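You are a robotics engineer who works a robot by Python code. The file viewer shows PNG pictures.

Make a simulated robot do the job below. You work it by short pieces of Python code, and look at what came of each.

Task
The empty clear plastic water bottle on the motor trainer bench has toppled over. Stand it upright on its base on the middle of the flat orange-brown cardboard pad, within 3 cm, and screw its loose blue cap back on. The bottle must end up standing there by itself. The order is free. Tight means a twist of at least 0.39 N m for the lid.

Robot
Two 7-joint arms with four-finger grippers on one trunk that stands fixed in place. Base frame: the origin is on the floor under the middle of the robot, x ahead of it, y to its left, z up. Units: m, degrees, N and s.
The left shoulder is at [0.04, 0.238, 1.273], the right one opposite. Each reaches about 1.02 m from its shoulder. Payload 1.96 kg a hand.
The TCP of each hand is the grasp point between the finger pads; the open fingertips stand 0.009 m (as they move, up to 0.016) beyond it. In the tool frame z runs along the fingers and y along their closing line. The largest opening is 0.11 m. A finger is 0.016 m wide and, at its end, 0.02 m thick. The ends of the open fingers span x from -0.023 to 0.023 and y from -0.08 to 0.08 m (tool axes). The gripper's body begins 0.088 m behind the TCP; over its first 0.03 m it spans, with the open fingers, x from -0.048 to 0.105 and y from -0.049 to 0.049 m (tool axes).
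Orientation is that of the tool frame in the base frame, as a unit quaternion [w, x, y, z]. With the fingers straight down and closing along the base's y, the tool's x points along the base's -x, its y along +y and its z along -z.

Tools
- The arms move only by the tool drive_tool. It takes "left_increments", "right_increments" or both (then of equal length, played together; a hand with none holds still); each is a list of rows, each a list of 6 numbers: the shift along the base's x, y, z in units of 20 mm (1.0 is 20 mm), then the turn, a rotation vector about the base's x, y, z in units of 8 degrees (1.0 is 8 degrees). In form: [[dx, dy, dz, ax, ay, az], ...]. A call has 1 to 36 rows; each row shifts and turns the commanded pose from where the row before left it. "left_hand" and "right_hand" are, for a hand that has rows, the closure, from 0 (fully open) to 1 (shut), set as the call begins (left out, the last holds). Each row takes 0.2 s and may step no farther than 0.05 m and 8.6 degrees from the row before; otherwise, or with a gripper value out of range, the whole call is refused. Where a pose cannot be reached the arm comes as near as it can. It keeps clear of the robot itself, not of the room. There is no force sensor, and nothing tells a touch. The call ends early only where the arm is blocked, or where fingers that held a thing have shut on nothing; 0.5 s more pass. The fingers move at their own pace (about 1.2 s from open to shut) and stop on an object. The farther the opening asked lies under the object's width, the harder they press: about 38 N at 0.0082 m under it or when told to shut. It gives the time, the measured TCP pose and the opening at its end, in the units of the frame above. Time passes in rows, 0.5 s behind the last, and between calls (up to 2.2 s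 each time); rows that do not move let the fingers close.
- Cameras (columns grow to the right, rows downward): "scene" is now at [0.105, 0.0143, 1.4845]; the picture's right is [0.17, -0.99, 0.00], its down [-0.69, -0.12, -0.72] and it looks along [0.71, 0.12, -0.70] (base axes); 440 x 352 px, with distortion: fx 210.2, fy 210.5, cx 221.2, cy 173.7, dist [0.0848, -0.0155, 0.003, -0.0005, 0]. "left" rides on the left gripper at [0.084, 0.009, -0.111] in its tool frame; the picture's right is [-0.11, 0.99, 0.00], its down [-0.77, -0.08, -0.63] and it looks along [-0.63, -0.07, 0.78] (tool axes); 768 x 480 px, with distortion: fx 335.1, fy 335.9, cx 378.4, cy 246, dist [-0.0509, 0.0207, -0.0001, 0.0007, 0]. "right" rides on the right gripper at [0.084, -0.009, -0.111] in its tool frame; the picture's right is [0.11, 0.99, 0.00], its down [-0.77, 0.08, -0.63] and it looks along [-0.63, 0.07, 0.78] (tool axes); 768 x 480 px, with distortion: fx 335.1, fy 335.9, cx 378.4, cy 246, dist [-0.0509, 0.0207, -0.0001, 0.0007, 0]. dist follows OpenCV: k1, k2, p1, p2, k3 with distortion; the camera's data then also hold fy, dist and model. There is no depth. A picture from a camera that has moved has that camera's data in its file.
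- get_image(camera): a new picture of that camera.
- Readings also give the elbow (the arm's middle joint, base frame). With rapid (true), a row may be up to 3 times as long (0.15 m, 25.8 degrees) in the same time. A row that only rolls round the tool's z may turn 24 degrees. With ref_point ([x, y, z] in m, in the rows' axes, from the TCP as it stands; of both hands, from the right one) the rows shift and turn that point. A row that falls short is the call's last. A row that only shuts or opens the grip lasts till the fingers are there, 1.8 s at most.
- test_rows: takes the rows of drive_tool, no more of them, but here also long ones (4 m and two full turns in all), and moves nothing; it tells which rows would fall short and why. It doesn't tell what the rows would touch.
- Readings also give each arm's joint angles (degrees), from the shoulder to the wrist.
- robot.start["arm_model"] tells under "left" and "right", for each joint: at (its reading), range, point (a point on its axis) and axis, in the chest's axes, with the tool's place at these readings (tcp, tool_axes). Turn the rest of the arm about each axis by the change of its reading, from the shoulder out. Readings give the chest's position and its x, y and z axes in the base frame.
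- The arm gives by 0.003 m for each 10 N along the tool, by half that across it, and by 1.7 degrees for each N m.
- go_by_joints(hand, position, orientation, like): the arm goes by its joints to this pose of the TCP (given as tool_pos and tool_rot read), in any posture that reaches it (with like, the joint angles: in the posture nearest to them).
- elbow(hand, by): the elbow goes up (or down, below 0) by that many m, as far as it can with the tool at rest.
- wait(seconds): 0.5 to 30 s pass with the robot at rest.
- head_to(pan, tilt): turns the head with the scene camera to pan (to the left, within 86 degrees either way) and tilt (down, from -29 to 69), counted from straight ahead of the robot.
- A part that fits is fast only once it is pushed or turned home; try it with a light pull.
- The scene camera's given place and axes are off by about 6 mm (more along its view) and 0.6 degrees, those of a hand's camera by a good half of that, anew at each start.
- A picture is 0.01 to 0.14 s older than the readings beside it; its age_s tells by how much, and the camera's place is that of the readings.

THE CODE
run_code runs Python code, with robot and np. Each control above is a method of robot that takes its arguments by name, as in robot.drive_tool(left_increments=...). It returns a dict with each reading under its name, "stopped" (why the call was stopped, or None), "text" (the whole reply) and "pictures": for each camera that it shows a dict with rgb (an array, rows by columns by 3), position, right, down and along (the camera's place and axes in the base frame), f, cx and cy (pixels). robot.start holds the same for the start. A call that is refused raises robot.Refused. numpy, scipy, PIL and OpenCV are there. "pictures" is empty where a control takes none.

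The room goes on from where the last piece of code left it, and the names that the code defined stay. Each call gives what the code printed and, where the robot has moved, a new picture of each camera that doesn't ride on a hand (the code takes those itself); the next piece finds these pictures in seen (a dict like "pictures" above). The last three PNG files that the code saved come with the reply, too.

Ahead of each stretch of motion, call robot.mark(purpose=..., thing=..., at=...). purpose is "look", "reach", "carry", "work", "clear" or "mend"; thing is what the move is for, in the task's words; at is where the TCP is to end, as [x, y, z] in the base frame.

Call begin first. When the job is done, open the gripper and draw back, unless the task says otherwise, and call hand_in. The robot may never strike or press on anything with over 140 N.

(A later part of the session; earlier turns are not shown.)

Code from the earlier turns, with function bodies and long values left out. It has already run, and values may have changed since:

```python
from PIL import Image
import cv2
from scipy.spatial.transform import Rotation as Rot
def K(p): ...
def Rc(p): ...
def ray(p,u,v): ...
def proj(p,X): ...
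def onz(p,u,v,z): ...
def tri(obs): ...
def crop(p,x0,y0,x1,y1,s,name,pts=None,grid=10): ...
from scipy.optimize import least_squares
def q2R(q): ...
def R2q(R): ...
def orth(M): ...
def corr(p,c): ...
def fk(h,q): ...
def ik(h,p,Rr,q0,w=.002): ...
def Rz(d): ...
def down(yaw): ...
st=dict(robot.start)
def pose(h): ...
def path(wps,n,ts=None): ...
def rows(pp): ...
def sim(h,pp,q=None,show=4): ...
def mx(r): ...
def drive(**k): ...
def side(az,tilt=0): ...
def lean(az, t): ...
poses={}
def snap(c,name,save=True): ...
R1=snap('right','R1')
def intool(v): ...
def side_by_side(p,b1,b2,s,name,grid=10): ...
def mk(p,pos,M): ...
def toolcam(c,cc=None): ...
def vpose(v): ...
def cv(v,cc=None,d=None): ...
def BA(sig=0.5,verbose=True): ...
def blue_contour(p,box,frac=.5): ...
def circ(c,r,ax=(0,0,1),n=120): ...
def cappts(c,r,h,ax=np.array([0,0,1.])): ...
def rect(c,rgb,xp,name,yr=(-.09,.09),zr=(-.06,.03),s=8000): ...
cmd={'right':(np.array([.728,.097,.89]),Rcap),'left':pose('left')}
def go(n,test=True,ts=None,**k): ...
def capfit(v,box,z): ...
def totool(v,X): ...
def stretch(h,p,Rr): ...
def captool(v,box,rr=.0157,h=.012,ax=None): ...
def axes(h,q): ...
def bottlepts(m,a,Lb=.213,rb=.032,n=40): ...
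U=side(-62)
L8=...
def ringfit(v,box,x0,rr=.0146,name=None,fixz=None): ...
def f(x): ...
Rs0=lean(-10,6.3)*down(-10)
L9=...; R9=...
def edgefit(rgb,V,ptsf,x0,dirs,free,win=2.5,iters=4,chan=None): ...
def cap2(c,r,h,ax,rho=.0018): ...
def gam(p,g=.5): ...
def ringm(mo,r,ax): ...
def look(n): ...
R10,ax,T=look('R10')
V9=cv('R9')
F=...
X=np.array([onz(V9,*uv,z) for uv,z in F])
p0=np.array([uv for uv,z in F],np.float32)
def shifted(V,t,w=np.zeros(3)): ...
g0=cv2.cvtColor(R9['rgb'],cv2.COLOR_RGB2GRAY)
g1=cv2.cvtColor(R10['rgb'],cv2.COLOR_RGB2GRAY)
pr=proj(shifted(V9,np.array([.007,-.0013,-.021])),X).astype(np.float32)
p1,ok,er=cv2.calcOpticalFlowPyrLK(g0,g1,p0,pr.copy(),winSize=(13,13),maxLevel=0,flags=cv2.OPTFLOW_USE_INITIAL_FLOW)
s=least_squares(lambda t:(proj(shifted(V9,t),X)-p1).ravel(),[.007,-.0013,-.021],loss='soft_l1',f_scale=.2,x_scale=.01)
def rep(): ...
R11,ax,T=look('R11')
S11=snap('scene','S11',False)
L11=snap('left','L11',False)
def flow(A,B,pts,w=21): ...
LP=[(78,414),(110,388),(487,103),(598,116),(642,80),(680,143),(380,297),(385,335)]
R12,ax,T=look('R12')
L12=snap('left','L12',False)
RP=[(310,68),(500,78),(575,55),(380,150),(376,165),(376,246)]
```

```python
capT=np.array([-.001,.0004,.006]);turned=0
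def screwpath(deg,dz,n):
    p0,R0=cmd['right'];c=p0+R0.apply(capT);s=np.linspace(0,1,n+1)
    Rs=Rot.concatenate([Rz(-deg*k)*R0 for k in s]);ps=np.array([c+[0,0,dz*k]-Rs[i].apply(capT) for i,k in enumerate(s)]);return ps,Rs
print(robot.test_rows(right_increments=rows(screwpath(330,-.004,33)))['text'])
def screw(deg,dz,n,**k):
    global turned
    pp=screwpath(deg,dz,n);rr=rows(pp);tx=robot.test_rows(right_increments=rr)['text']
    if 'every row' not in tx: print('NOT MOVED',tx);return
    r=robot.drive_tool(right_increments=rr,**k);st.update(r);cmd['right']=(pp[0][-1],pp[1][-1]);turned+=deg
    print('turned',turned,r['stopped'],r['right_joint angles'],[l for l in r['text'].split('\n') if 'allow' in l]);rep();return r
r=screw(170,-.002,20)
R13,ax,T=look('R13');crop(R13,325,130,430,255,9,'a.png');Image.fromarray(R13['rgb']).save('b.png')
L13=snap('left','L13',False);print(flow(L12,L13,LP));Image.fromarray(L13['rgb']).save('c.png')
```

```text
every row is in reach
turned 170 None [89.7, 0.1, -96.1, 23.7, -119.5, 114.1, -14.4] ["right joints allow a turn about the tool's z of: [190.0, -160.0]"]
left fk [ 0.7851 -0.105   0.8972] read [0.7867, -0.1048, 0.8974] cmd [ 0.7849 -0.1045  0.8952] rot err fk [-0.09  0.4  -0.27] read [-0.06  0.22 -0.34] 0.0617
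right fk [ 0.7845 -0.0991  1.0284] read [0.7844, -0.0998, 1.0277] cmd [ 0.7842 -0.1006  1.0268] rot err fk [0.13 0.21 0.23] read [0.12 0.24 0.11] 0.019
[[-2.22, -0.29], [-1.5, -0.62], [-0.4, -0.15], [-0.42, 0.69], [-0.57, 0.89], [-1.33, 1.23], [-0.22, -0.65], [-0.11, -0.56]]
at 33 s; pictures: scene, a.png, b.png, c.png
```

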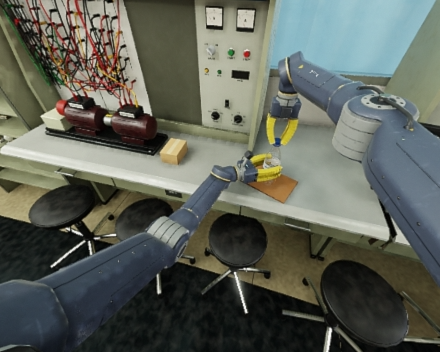

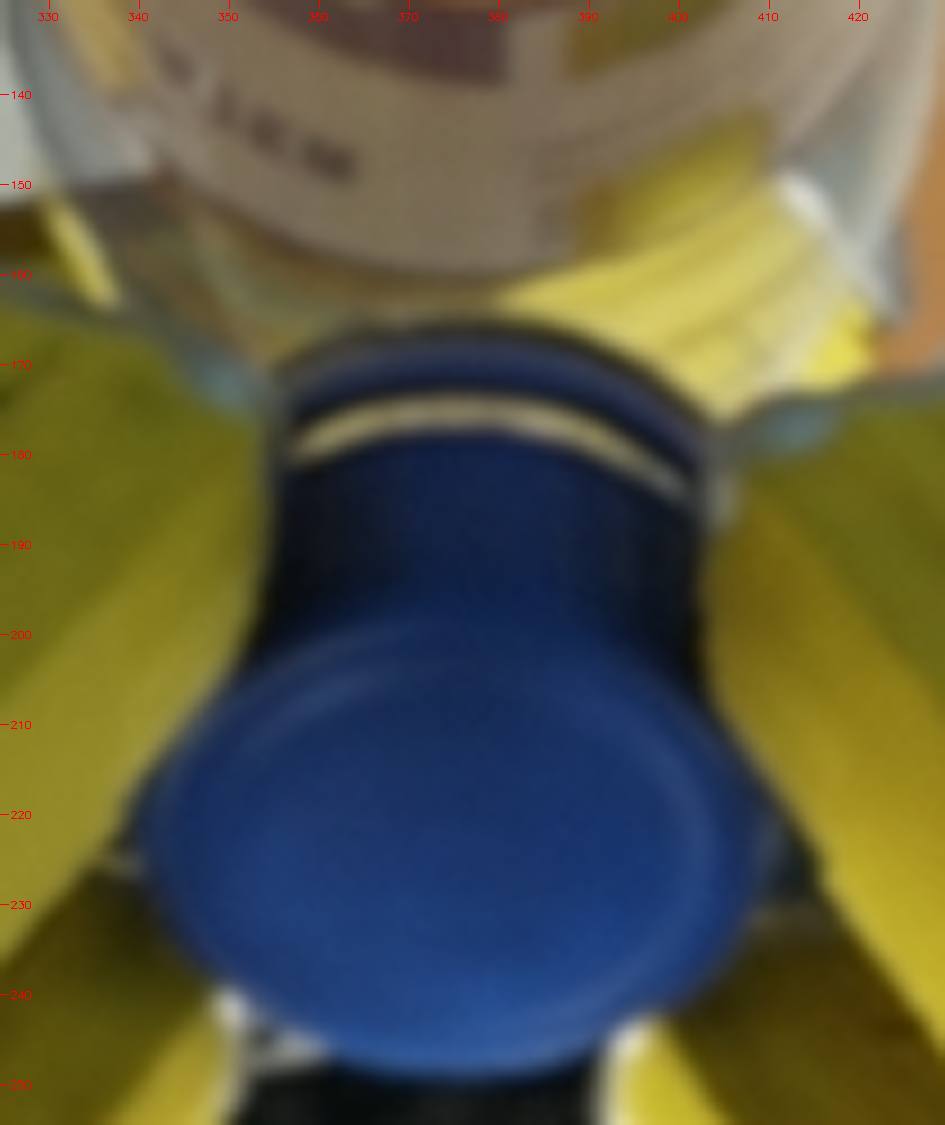

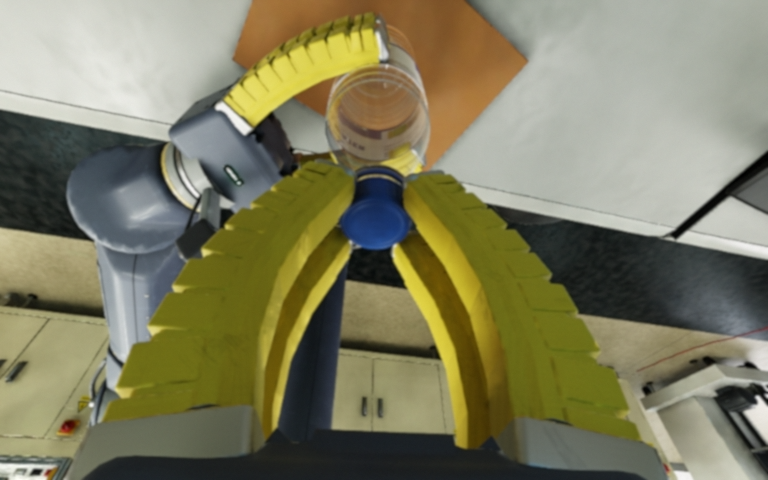

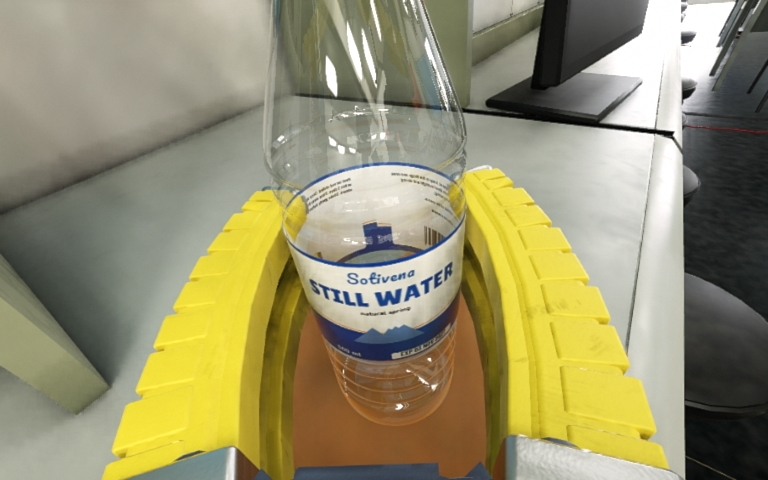

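```python
r=screw(125,-.0008,15)
R14,ax,T=look('R14');crop(R14,325,130,430,255,9,'a.png');Image.fromarray(R14['rgb']).save('b.png')
L14=snap('left','L14',False);print(flow(L12,L14,LP))
```

```text
turned 295 None [82.2, 12.4, -73.7, 51.6, -138.7, 110.4, 126.0] ["right joints allow a turn about the tool's z of: [50.0, -300.0]"]
left fk [ 0.7851 -0.1039  0.8951] read [0.7851, -0.1048, 0.8948] cmd [ 0.7849 -0.1045  0.8952] rot err fk [ 0.   0.1 -0.5] read [-0.07  0.04 -0.41] 0.0592
right fk [ 0.7813 -0.0995  1.0273] read [0.7813, -0.1007, 1.0283] cmd [ 0.7819 -0.1026  1.026 ] rot err fk [0.09 0.18 0.64] read [0.11 0.13 0.65] 0.0195
[[-4.83, 0.16], [-2.97, -0.7], [-1.56, -2.28], [-1.1, -2.72], [-0.97, -2.92], [-1.45, -2.97], [-11.54, 5.29], [6.57, 12.58]]
at 36 s; pictures: scene, a.png, b.png
```

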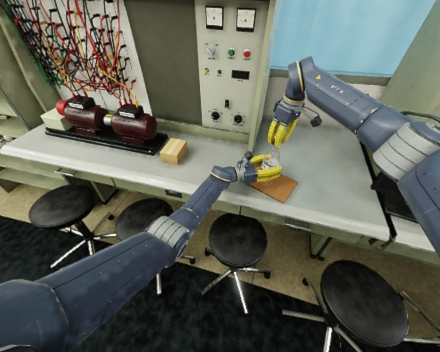

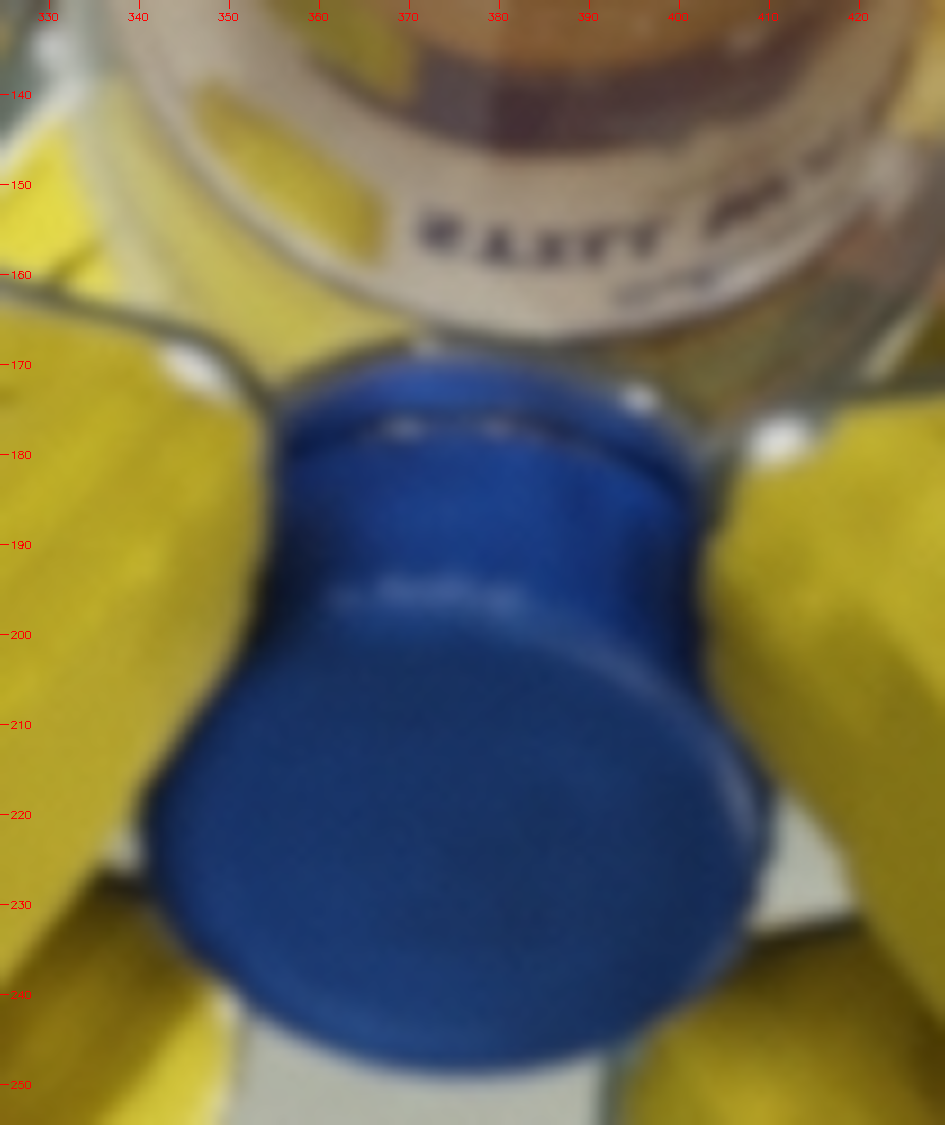

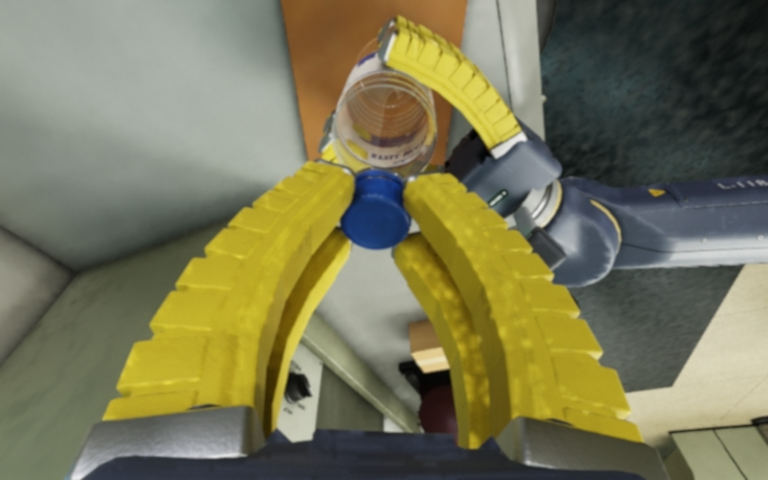

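```python
side=side
a_=L13['rgb'][:,200:560];b_=L14['rgb'][:,200:560]
Image.fromarray(np.hstack([a_,b_])).resize((1440,960),Image.LANCZOS).save('a.png')
S14=snap('scene','S14',False);crop(S14,220,100,320,210,10,'c.png')
crop(R14,290,0,480,260,4,'b.png')
```

```text
at 36 s; pictures: a.png, c.png, b.png
```

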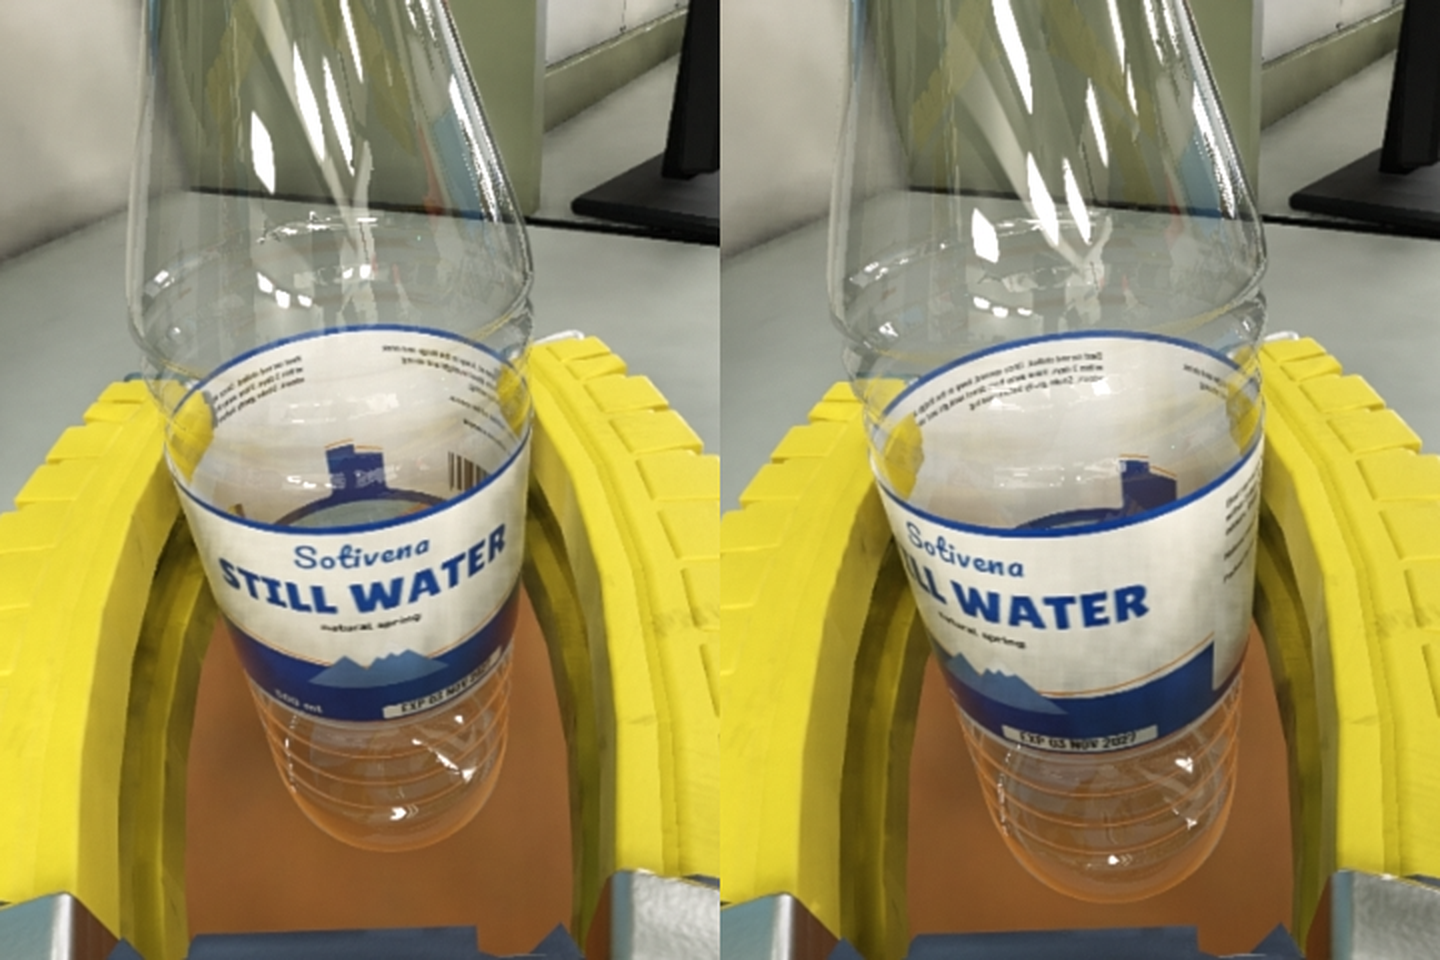

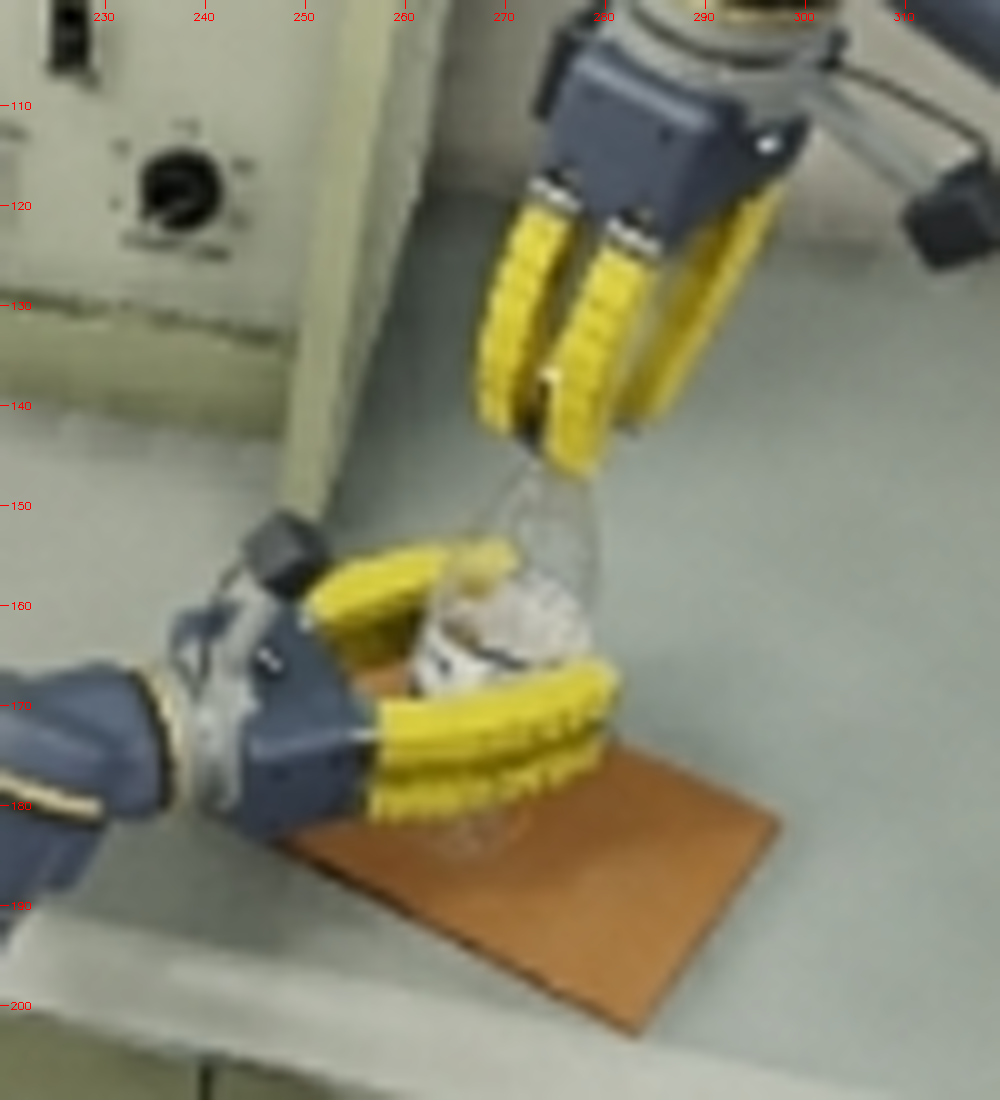

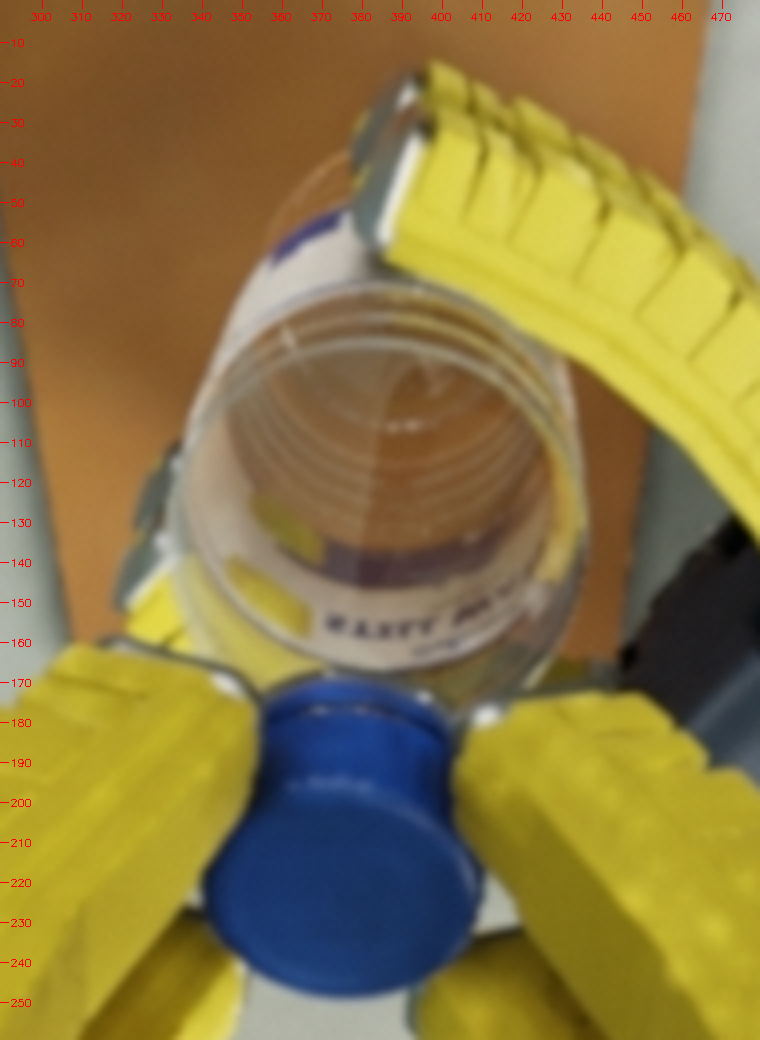

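```python
TL=toolcam('left')
def botax(x):
    ax=np.array([1,x[3],x[4]]);return ax/np.linalg.norm(ax)
def fitL(pts):
    def f(x):
        ax=botax(x);r=[]
        for (d,rr),ps in pts:
            uv=proj(TL,circ(x[:3]-ax*d,rr,ax,1440))
            r+=[np.linalg.norm(uv-p,axis=1).min() for p in ps]
        return r
    s=least_squares(f,[.021,0,-.005,0,.02],x_scale=.01,diff_step=None,jac='3-point');return s.x,np.round(s.fun,1)
def cvt(ps,off): return [((u-off+.5)/2-.5+200,(v+.5)/2-.5) for u,v in ps]
A13=[((0,.0325),cvt([(380,325),(260,341),(470,343),(340,530),(250,520),(440,510),(500,474),(190,490)],0)),((.049,.0325),cvt([(365,722),(300,713),(440,707)],0)),((.112,.0305),cvt([(395,851),(320,822),(470,820)],0))]
A14=[((0,.0325),cvt([(1105,330),(980,346),(1200,348),(1045,531),(960,518),(1150,515),(1230,470),(900,487)],720)),((.049,.0325),cvt([(1080,748),(1000,738),(1160,733)],720)),((.112,.0305),cvt([(1120,902),(1040,873),(1200,868)],720))]
for A_,p_,nm in((A13,L13,'a.png'),(A14,L14,'b.png')):
    x,e=fitL(A_);print(x,np.degrees(x[3:]),e);ax=botax(x)
    crop(p_,260,140,500,465,3,nm,proj(TL,np.vstack([circ(x[:3]-ax*d,rr,ax) for (d,rr),_ in A_])),grid=20)
    t,Rr=pose('left');print('axis',Rr.apply(ax),'base',t+Rr.apply(x[:3]-ax*.1125),'mouth',t+Rr.apply(x[:3]+ax*.101))
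```

```text
[ 0.0222 -0.0001 -0.0064  0.0054 -0.0038] [ 0.3099 -0.2161] [0.6 2.6 2.2 0.2 0.8 0.5 0.4 0.6 0.1 1.5 0.5 0.1 1.8 0.5]
axis [-0.0058  0.002   1.    ] base [ 0.7829 -0.0993  0.8045] mouth [ 0.7816 -0.0988  1.018 ]
[ 0.0257  0.0005 -0.0123  0.009   0.0655] [0.5172 3.7539] [0.2 2.4 1.9 1.5 0.6 1.6 1.4 2.1 1.2 3.1 1.6 0.7 1.6 1.6]
axis [ 0.023  -0.0609  0.9979] base [ 0.7764 -0.0872  0.8082] mouth [ 0.7813 -0.1002  1.0213]
at 36 s; pictures: a.png, b.png
```

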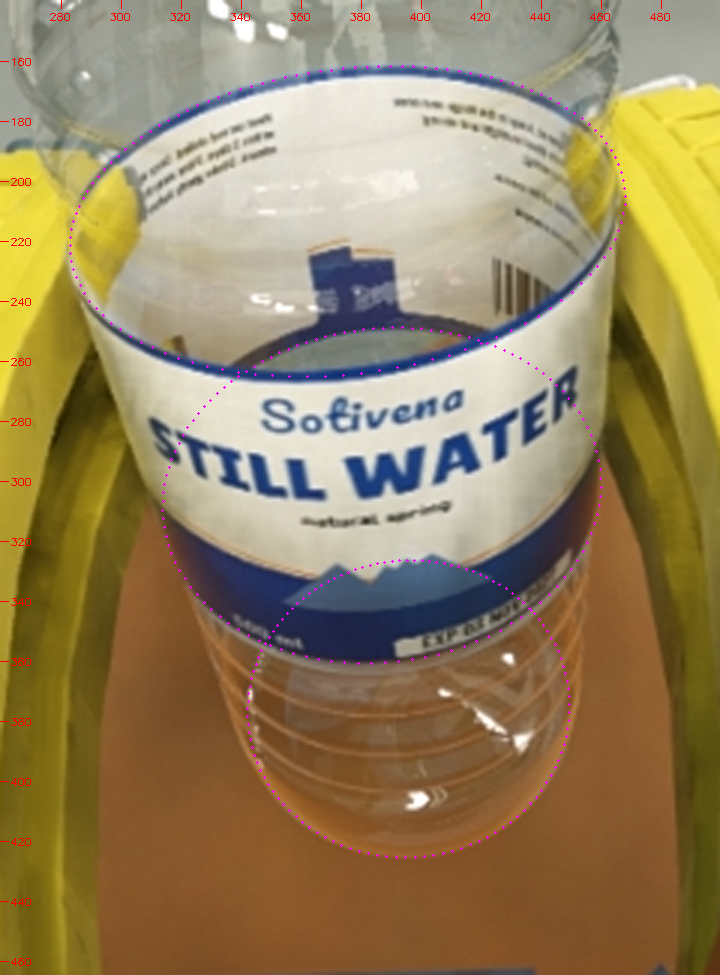

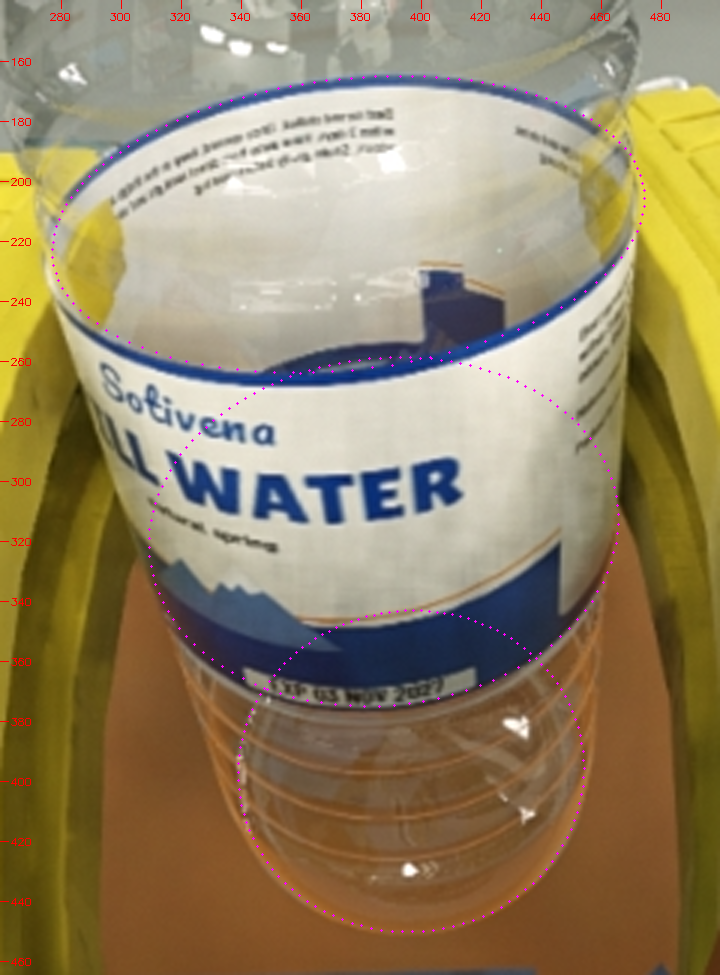

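```python
r=robot.drive_tool(left_increments=[[0]*6],left_hand=.6);st.update(r);print(r['stopped']);rep()
L15=snap('left','L15',False);print(flow(L14,L15,LP))
bax=np.array([.023,-.061,.998])
def screwpath(deg,dz,n):
    p0,R0=cmd['right'];c=p0+R0.apply(capT);s=np.linspace(0,1,n+1)
    Rs=Rot.concatenate([Rot.from_rotvec(-bax*np.radians(deg*k))*R0 for k in s]);ps=np.array([c+[0,0,dz*k]-Rs[i].apply(capT) for i,k in enumerate(s)]);return ps,Rs
r=screw(20,0,5)
R16,ax,T=look('R16');crop(R16,325,130,430,255,9,'b.png')
L16=snap('left','L16',False);print(flow(L12,L16,LP))
Image.fromarray(np.hstack([L15['rgb'][:,200:560],L16['rgb'][:,200:560]])).resize((1440,960),Image.LANCZOS).save('a.png')
```

```text
None
left fk [ 0.7853 -0.1052  0.8961] read [0.7849, -0.1053, 0.8948] cmd [ 0.7849 -0.1045  0.8952] rot err fk [-0.04  0.03 -0.43] read [ 0.04  0.07 -0.52] 0.0581
right fk [ 0.7814 -0.0995  1.0277] read [0.781, -0.1007, 1.0283] cmd [ 0.7819 -0.1026  1.026 ] rot err fk [0.26 0.26 0.45] read [0.06 0.24 0.4 ] 0.0195
[[-0.39, -0.49], [-1.08, -0.43], [0.15, 0.16], [0.0, 0.35], [-0.15, 0.51], [0.26, 0.65], [-0.16, 2.03], [-3.17, 2.84]]
turned 315 None [81.7, 11.8, -72.3, 52.1, -142.7, 112.6, 145.4] ["right joints allow a turn about the tool's z of: [30.0, -320.0]"]
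left fk [ 0.7856 -0.1051  0.8949] read [0.7851, -0.1066, 0.8957] cmd [ 0.7849 -0.1045  0.8952] rot err fk [ 0.44  0.18 -0.58] read [ 0.33  0.08 -0.46] 0.0547
right fk [ 0.7804 -0.0982  1.0282] read [0.7806, -0.0997, 1.0266] cmd [ 0.7816 -0.1023  1.026 ] rot err fk [0.18 0.05 0.74] read [ 0.24 -0.04  0.67] 0.0195
[[-6.32, 2.34], [-5.18, 1.27], [-2.52, -4.41], [-1.69, -4.76], [-1.55, -5.32], [-1.8, -4.97], [-16.59, 22.8], [1.33, 28.47]]
at 39 s; pictures: scene, b.png, a.png
```

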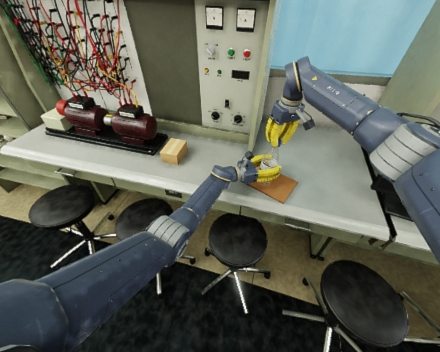

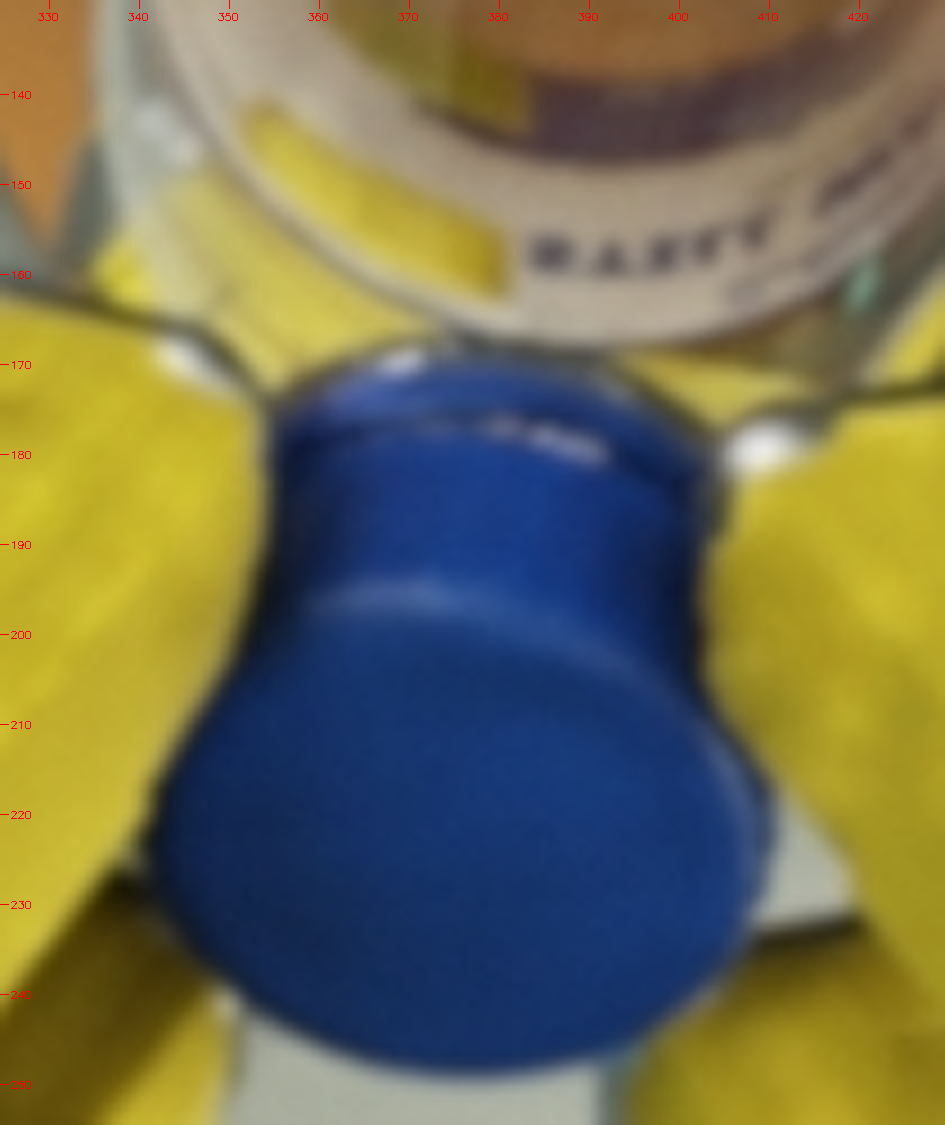

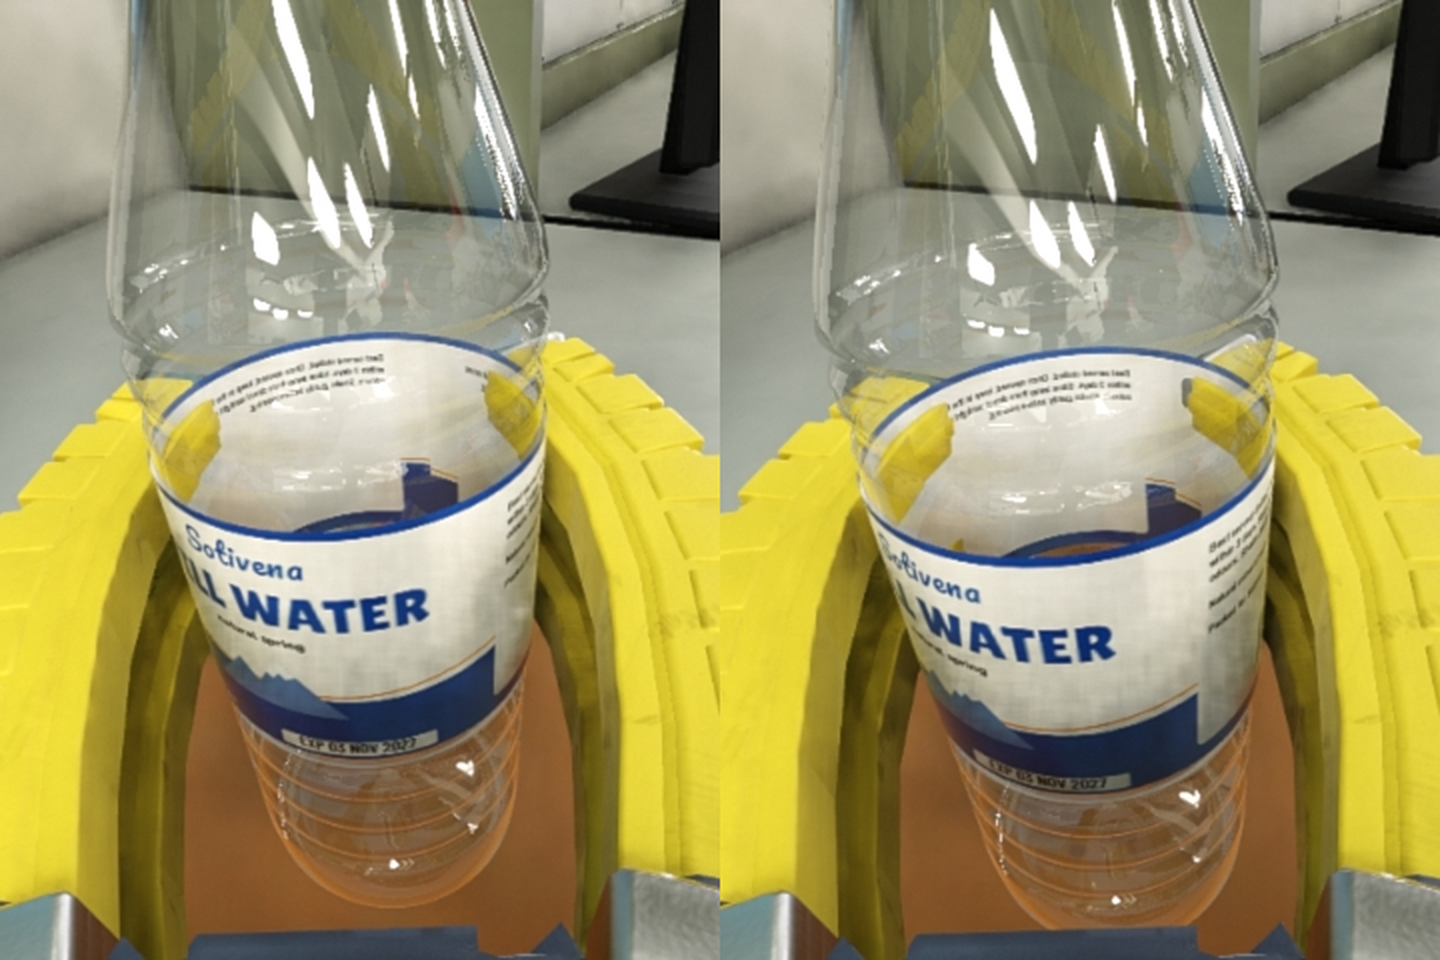

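```python
A15=[((0,.0325),cvt([(385,333),(260,349),(480,350),(325,533),(240,520),(430,518),(510,472),(180,488)],0)),((.049,.0325),cvt([(360,756),(280,746),(440,741)],0)),((.112,.0305),cvt([(400,906),(320,877),(480,872)],0))]
A16=[((0,.0325),cvt([(1110,347),(980,364),(1205,366),(1045,558),(960,545),(1150,541),(1235,495),(890,508)],720)),((.049,.0325),cvt([(1085,795),(1000,783),(1165,778)],720)),((.112,.0305),cvt([(1065,927),(1025,895),(1180,922),(1215,885)],720))]
def labang(x,uv):
    ax=botax(x);o,d=ray(TL,*uv);w=o-x[:3];wp=w-ax*(w@ax);dp=d-ax*(d@ax);A=dp@dp;B=2*wp@dp;C=wp@wp-.0325**2
    t=(-B-np.sqrt(B*B-4*A*C))/(2*A);q=wp+t*dp;return np.degrees(np.arctan2(q[1],-q[2]))
for A_,uvs in((A13,cvt([(384,712),(428,546)],0)),(A14,cvt([(1003,732),(1023,571)],720)),(A15,cvt([(283,736),(302,575)],0)),(A16,cvt([(976,766),(980,597)],720))):
    x,e=fitL(A_);print(x,np.degrees(x[3:]),e.max(),[round(labang(x,uv),1) for uv in uvs]);ax=botax(x)
t,Rr=pose('left');print('axis',Rr.apply(ax),'base',t+Rr.apply(x[:3]-ax*.1125),'mouth',t+Rr.apply(x[:3]+ax*.101));x16=x
def rect2(v,xp,name,xb=None):
    V=cv(v);t,Rr=poses[v]['left'];q=mk(V,Rr.inv().apply(V['position']-t),Rr.inv().as_matrix()@Rc(V))
    global toolcam
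    old=toolcam;toolcam=lambda c:q
    rect('right',V['rgb'],xp,name,yr=(-.07,.07),zr=(-.12,.03),s=6000);toolcam=old
rect2('R16',.022,'a.png');rect2('R10',.022,'b.png')
rect('right',R1['rgb'],.011,'c.png',yr=(-.07,.07),zr=(-.1,.03),s=6000)
```

```text
[ 0.0222 -0.0001 -0.0064  0.0054 -0.0038] [ 0.3099 -0.2161] 2.6 [np.float64(3.3), np.float64(20.5)]
[ 0.0257  0.0005 -0.0123  0.009   0.0655] [0.5172 3.7539] 3.1 [np.float64(-30.5), np.float64(-11.8)]
[ 0.0258  0.0006 -0.0131  0.0106  0.0706] [0.6066 4.0436] 4.5 [np.float64(-30.2), np.float64(-12.1)]
[ 0.026   0.0005 -0.0187  0.0106  0.0881] [0.6049 5.0461] 6.1 [np.float64(-41.9), np.float64(-21.6)]
axis [ 0.0327 -0.0885  0.9955] base [ 0.7724 -0.0805  0.8098] mouth [ 0.7793 -0.0994  1.0224]
at 39 s; pictures: a.png, b.png, c.png
```

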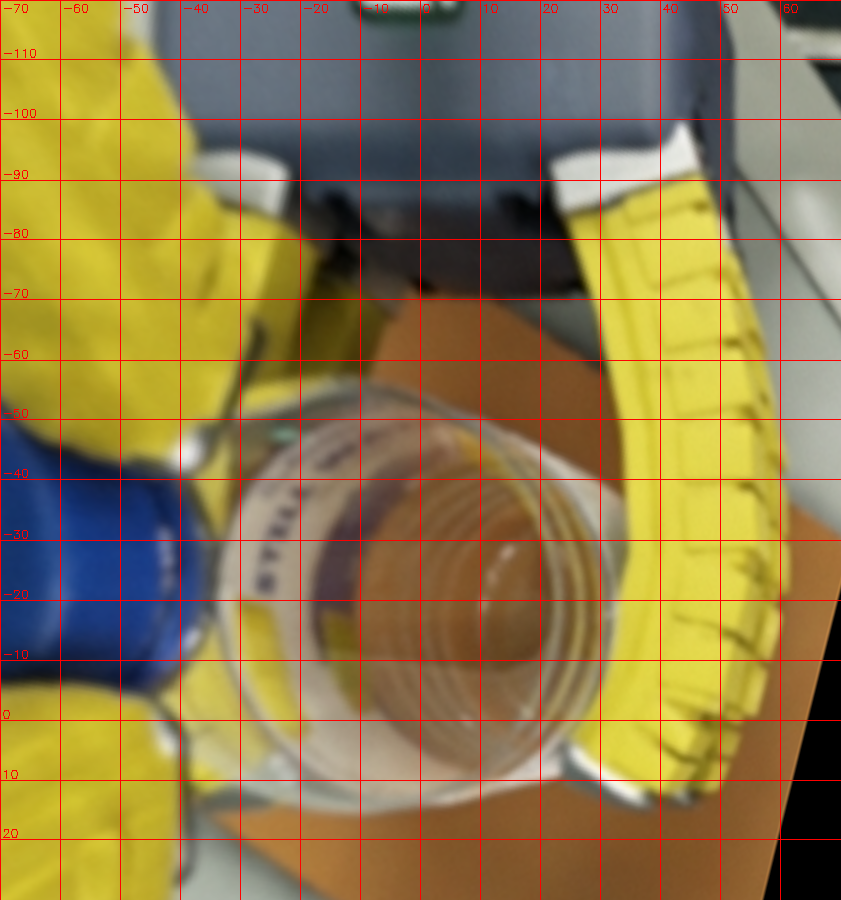

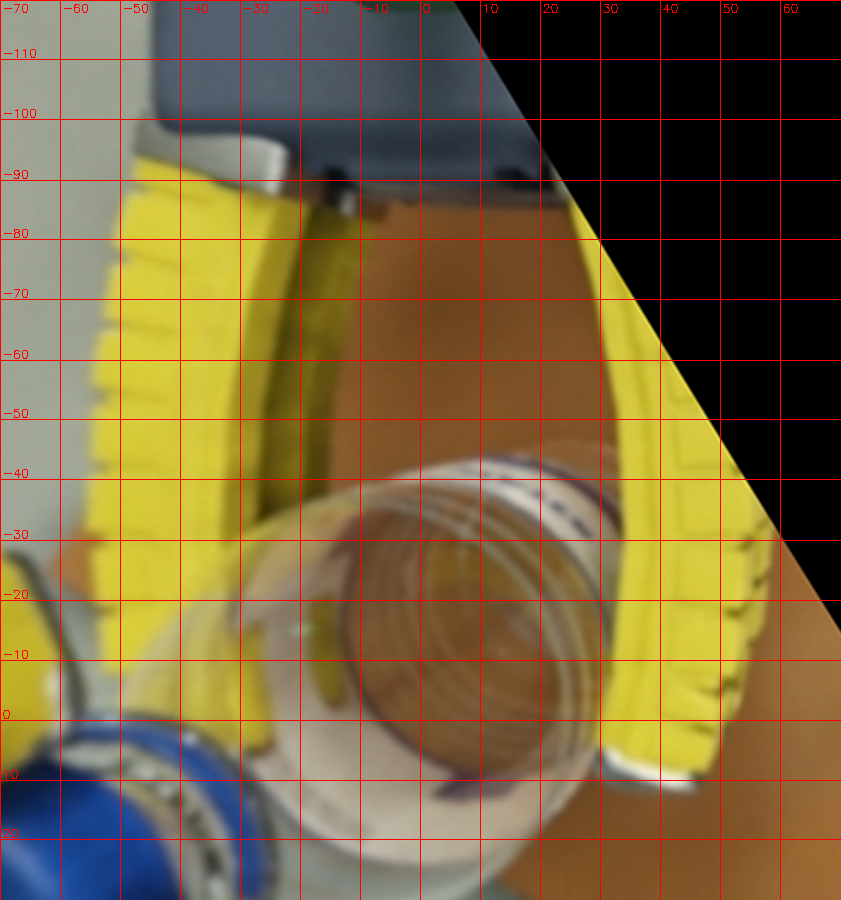

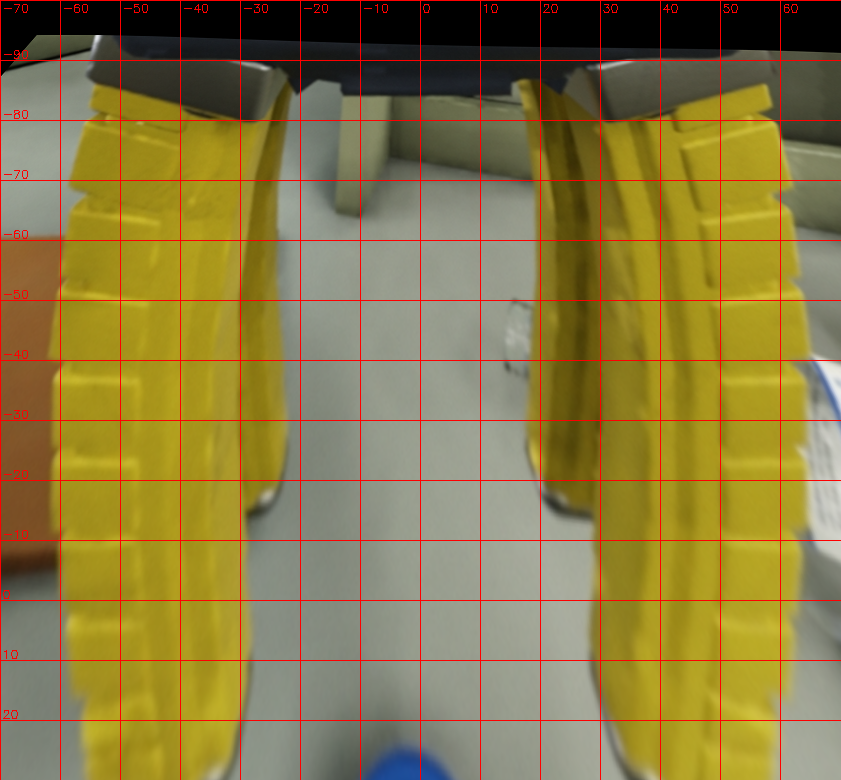

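```python
zU=U.apply([0,0,1.]);p1=cmd['left'][0]+[.0053,-.0137,0];p2=p1+zU*.013
robot.mark(purpose='mend',thing='water bottle',at=p2.tolist())
r=go(4,left=[(p1,U)],left_hand=.5);rep()
L17=snap('left','L17',False);R17=snap('right','R17',False)
Image.fromarray(np.hstack([L16['rgb'][:,200:560],L17['rgb'][:,200:560]])).resize((1440,960),Image.LANCZOS).save('a.png')
crop(R17,270,0,520,260,4,'b.png')
```

```text
left (np.float64(0.00489648399931581), np.float64(1.1900545917936407e-14))
t 40.2 stopped None
left [ 0.7894 -0.1166  0.8928] err mm [-0.8  1.6 -2.4] deg [ 0.01  0.18 -0.05] open 0.0562 q [42.9, -6.2, -19.5, 39.5, -87.5, 52.9, -114.8]
["left joints allow a turn about the tool's z of: [50.0, -280.0]"]
left fk [ 0.7901 -0.1167  0.8934] read [0.7894, -0.1166, 0.8928] cmd [ 0.7902 -0.1182  0.8952] rot err fk [ 0.1   0.17 -0.15] read [ 0.01  0.18 -0.05] 0.0562
right fk [ 0.7815 -0.0998  1.0282] read [0.7806, -0.1009, 1.0276] cmd [ 0.7816 -0.1023  1.026 ] rot err fk [0.19 0.08 0.13] read [0.08 0.17 0.05] 0.0195
at 40 s; pictures: scene, a.png, b.png
```

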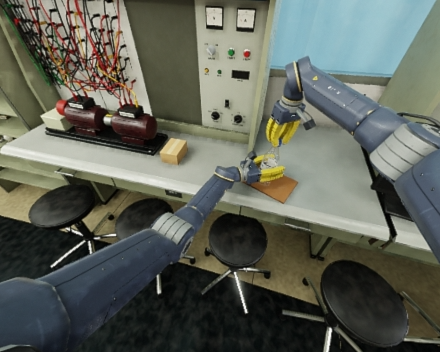

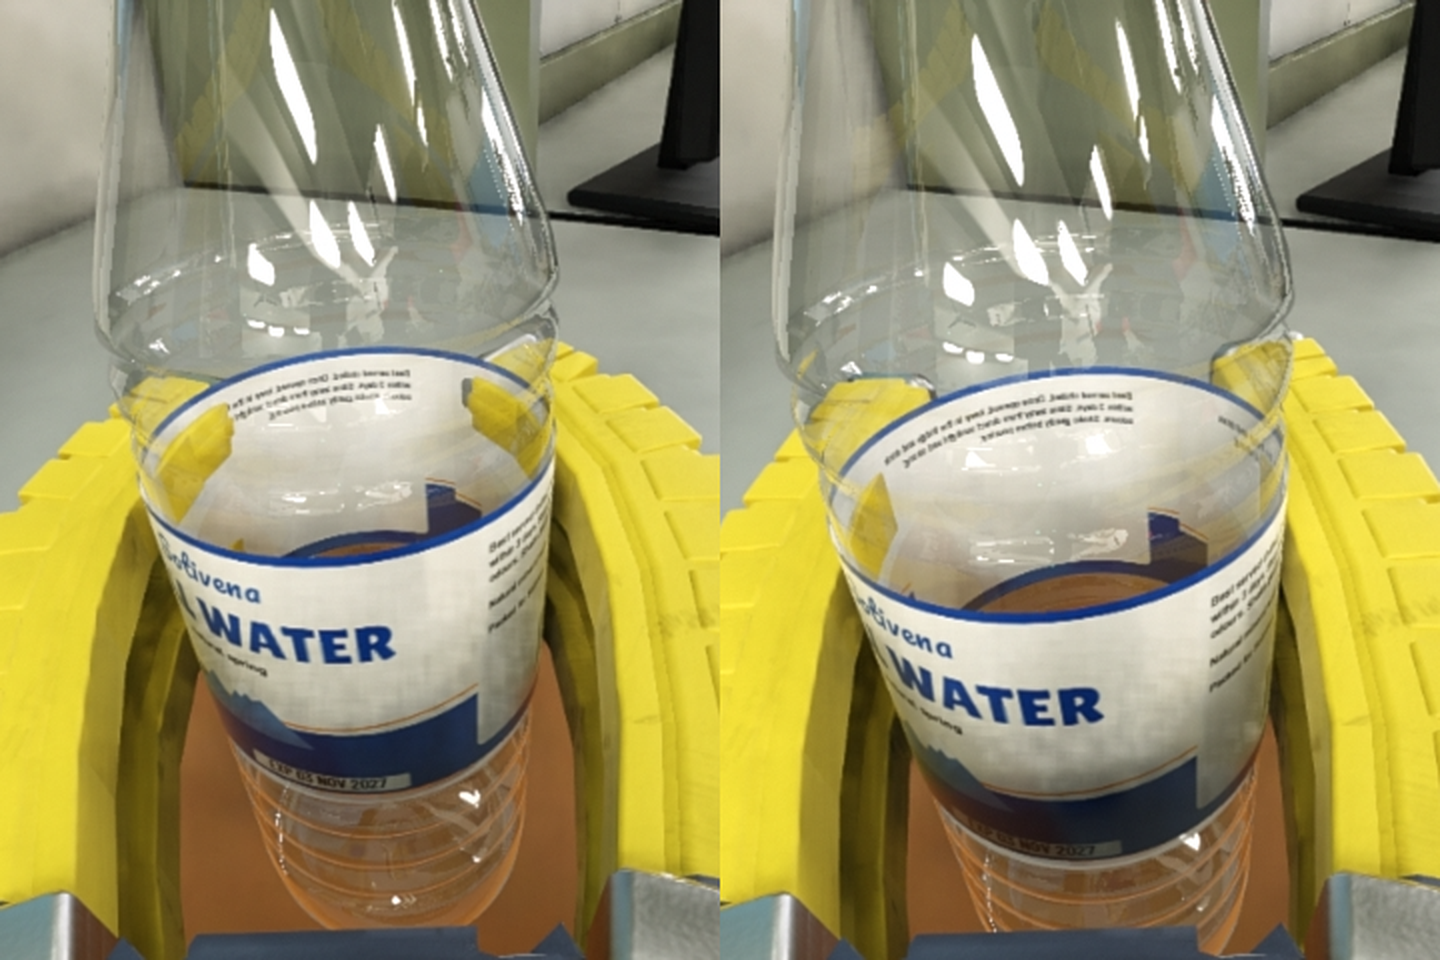

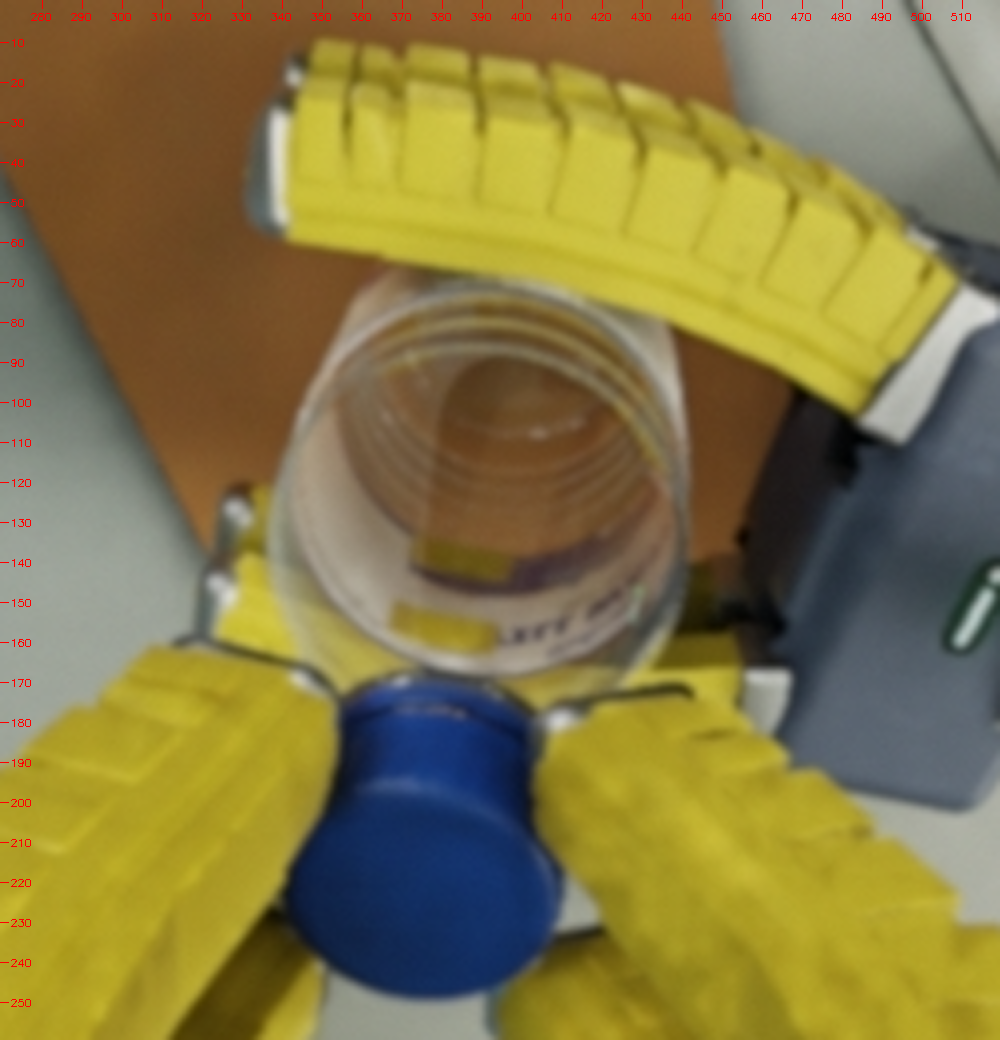

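```python
A17=[((0,.032),cvt([(1110,368),(980,387),(1205,384),(1030,614),(950,604),(1150,593),(1240,540),(870,566)],720)),((.049,.032),cvt([(1075,862),(985,848),(1170,837)],720))]
x,e=fitL(A17);print(x,np.degrees(x[3:]),e);ax=botax(x)
t,Rr=pose('left');print('axis',Rr.apply(ax),'base',t+Rr.apply(x[:3]-ax*.1125),'mouth',t+Rr.apply(x[:3]+ax*.101))
lab=t+Rr.apply(x[:3]);tr_,Rr_=pose('right');cw=tr_+Rr_.apply([-.002,.0004,.006]);bx=(cw-lab)/np.linalg.norm(cw-lab);print('cap',cw,'label',lab,bx)
crop(R17,270,0,520,260,4,'b.png',proj(cv('R17'),bottlepts(cw-bx*.0015,bx,n=80)))
crop(L17,220,140,520,470,3,'a.png',proj(cv('L17'),bottlepts(cw-bx*.0015,bx,n=120)))
```

```text
[ 0.029  -0.0011 -0.0307  0.0285  0.1176] [1.6303 6.7356] [1.  1.5 1.6 2.3 0.5 1.2 2.6 3.2 0.  2.3 0.8]
axis [ 0.0329 -0.1166  0.9926] base [ 0.7724 -0.0758  0.8101] mouth [ 0.7794 -0.1007  1.0221]
cap [ 0.7824 -0.0991  1.0218] label [ 0.7761 -0.0889  0.9218] [ 0.0629 -0.1006  0.9929]
at 40 s; pictures: b.png, a.png
```

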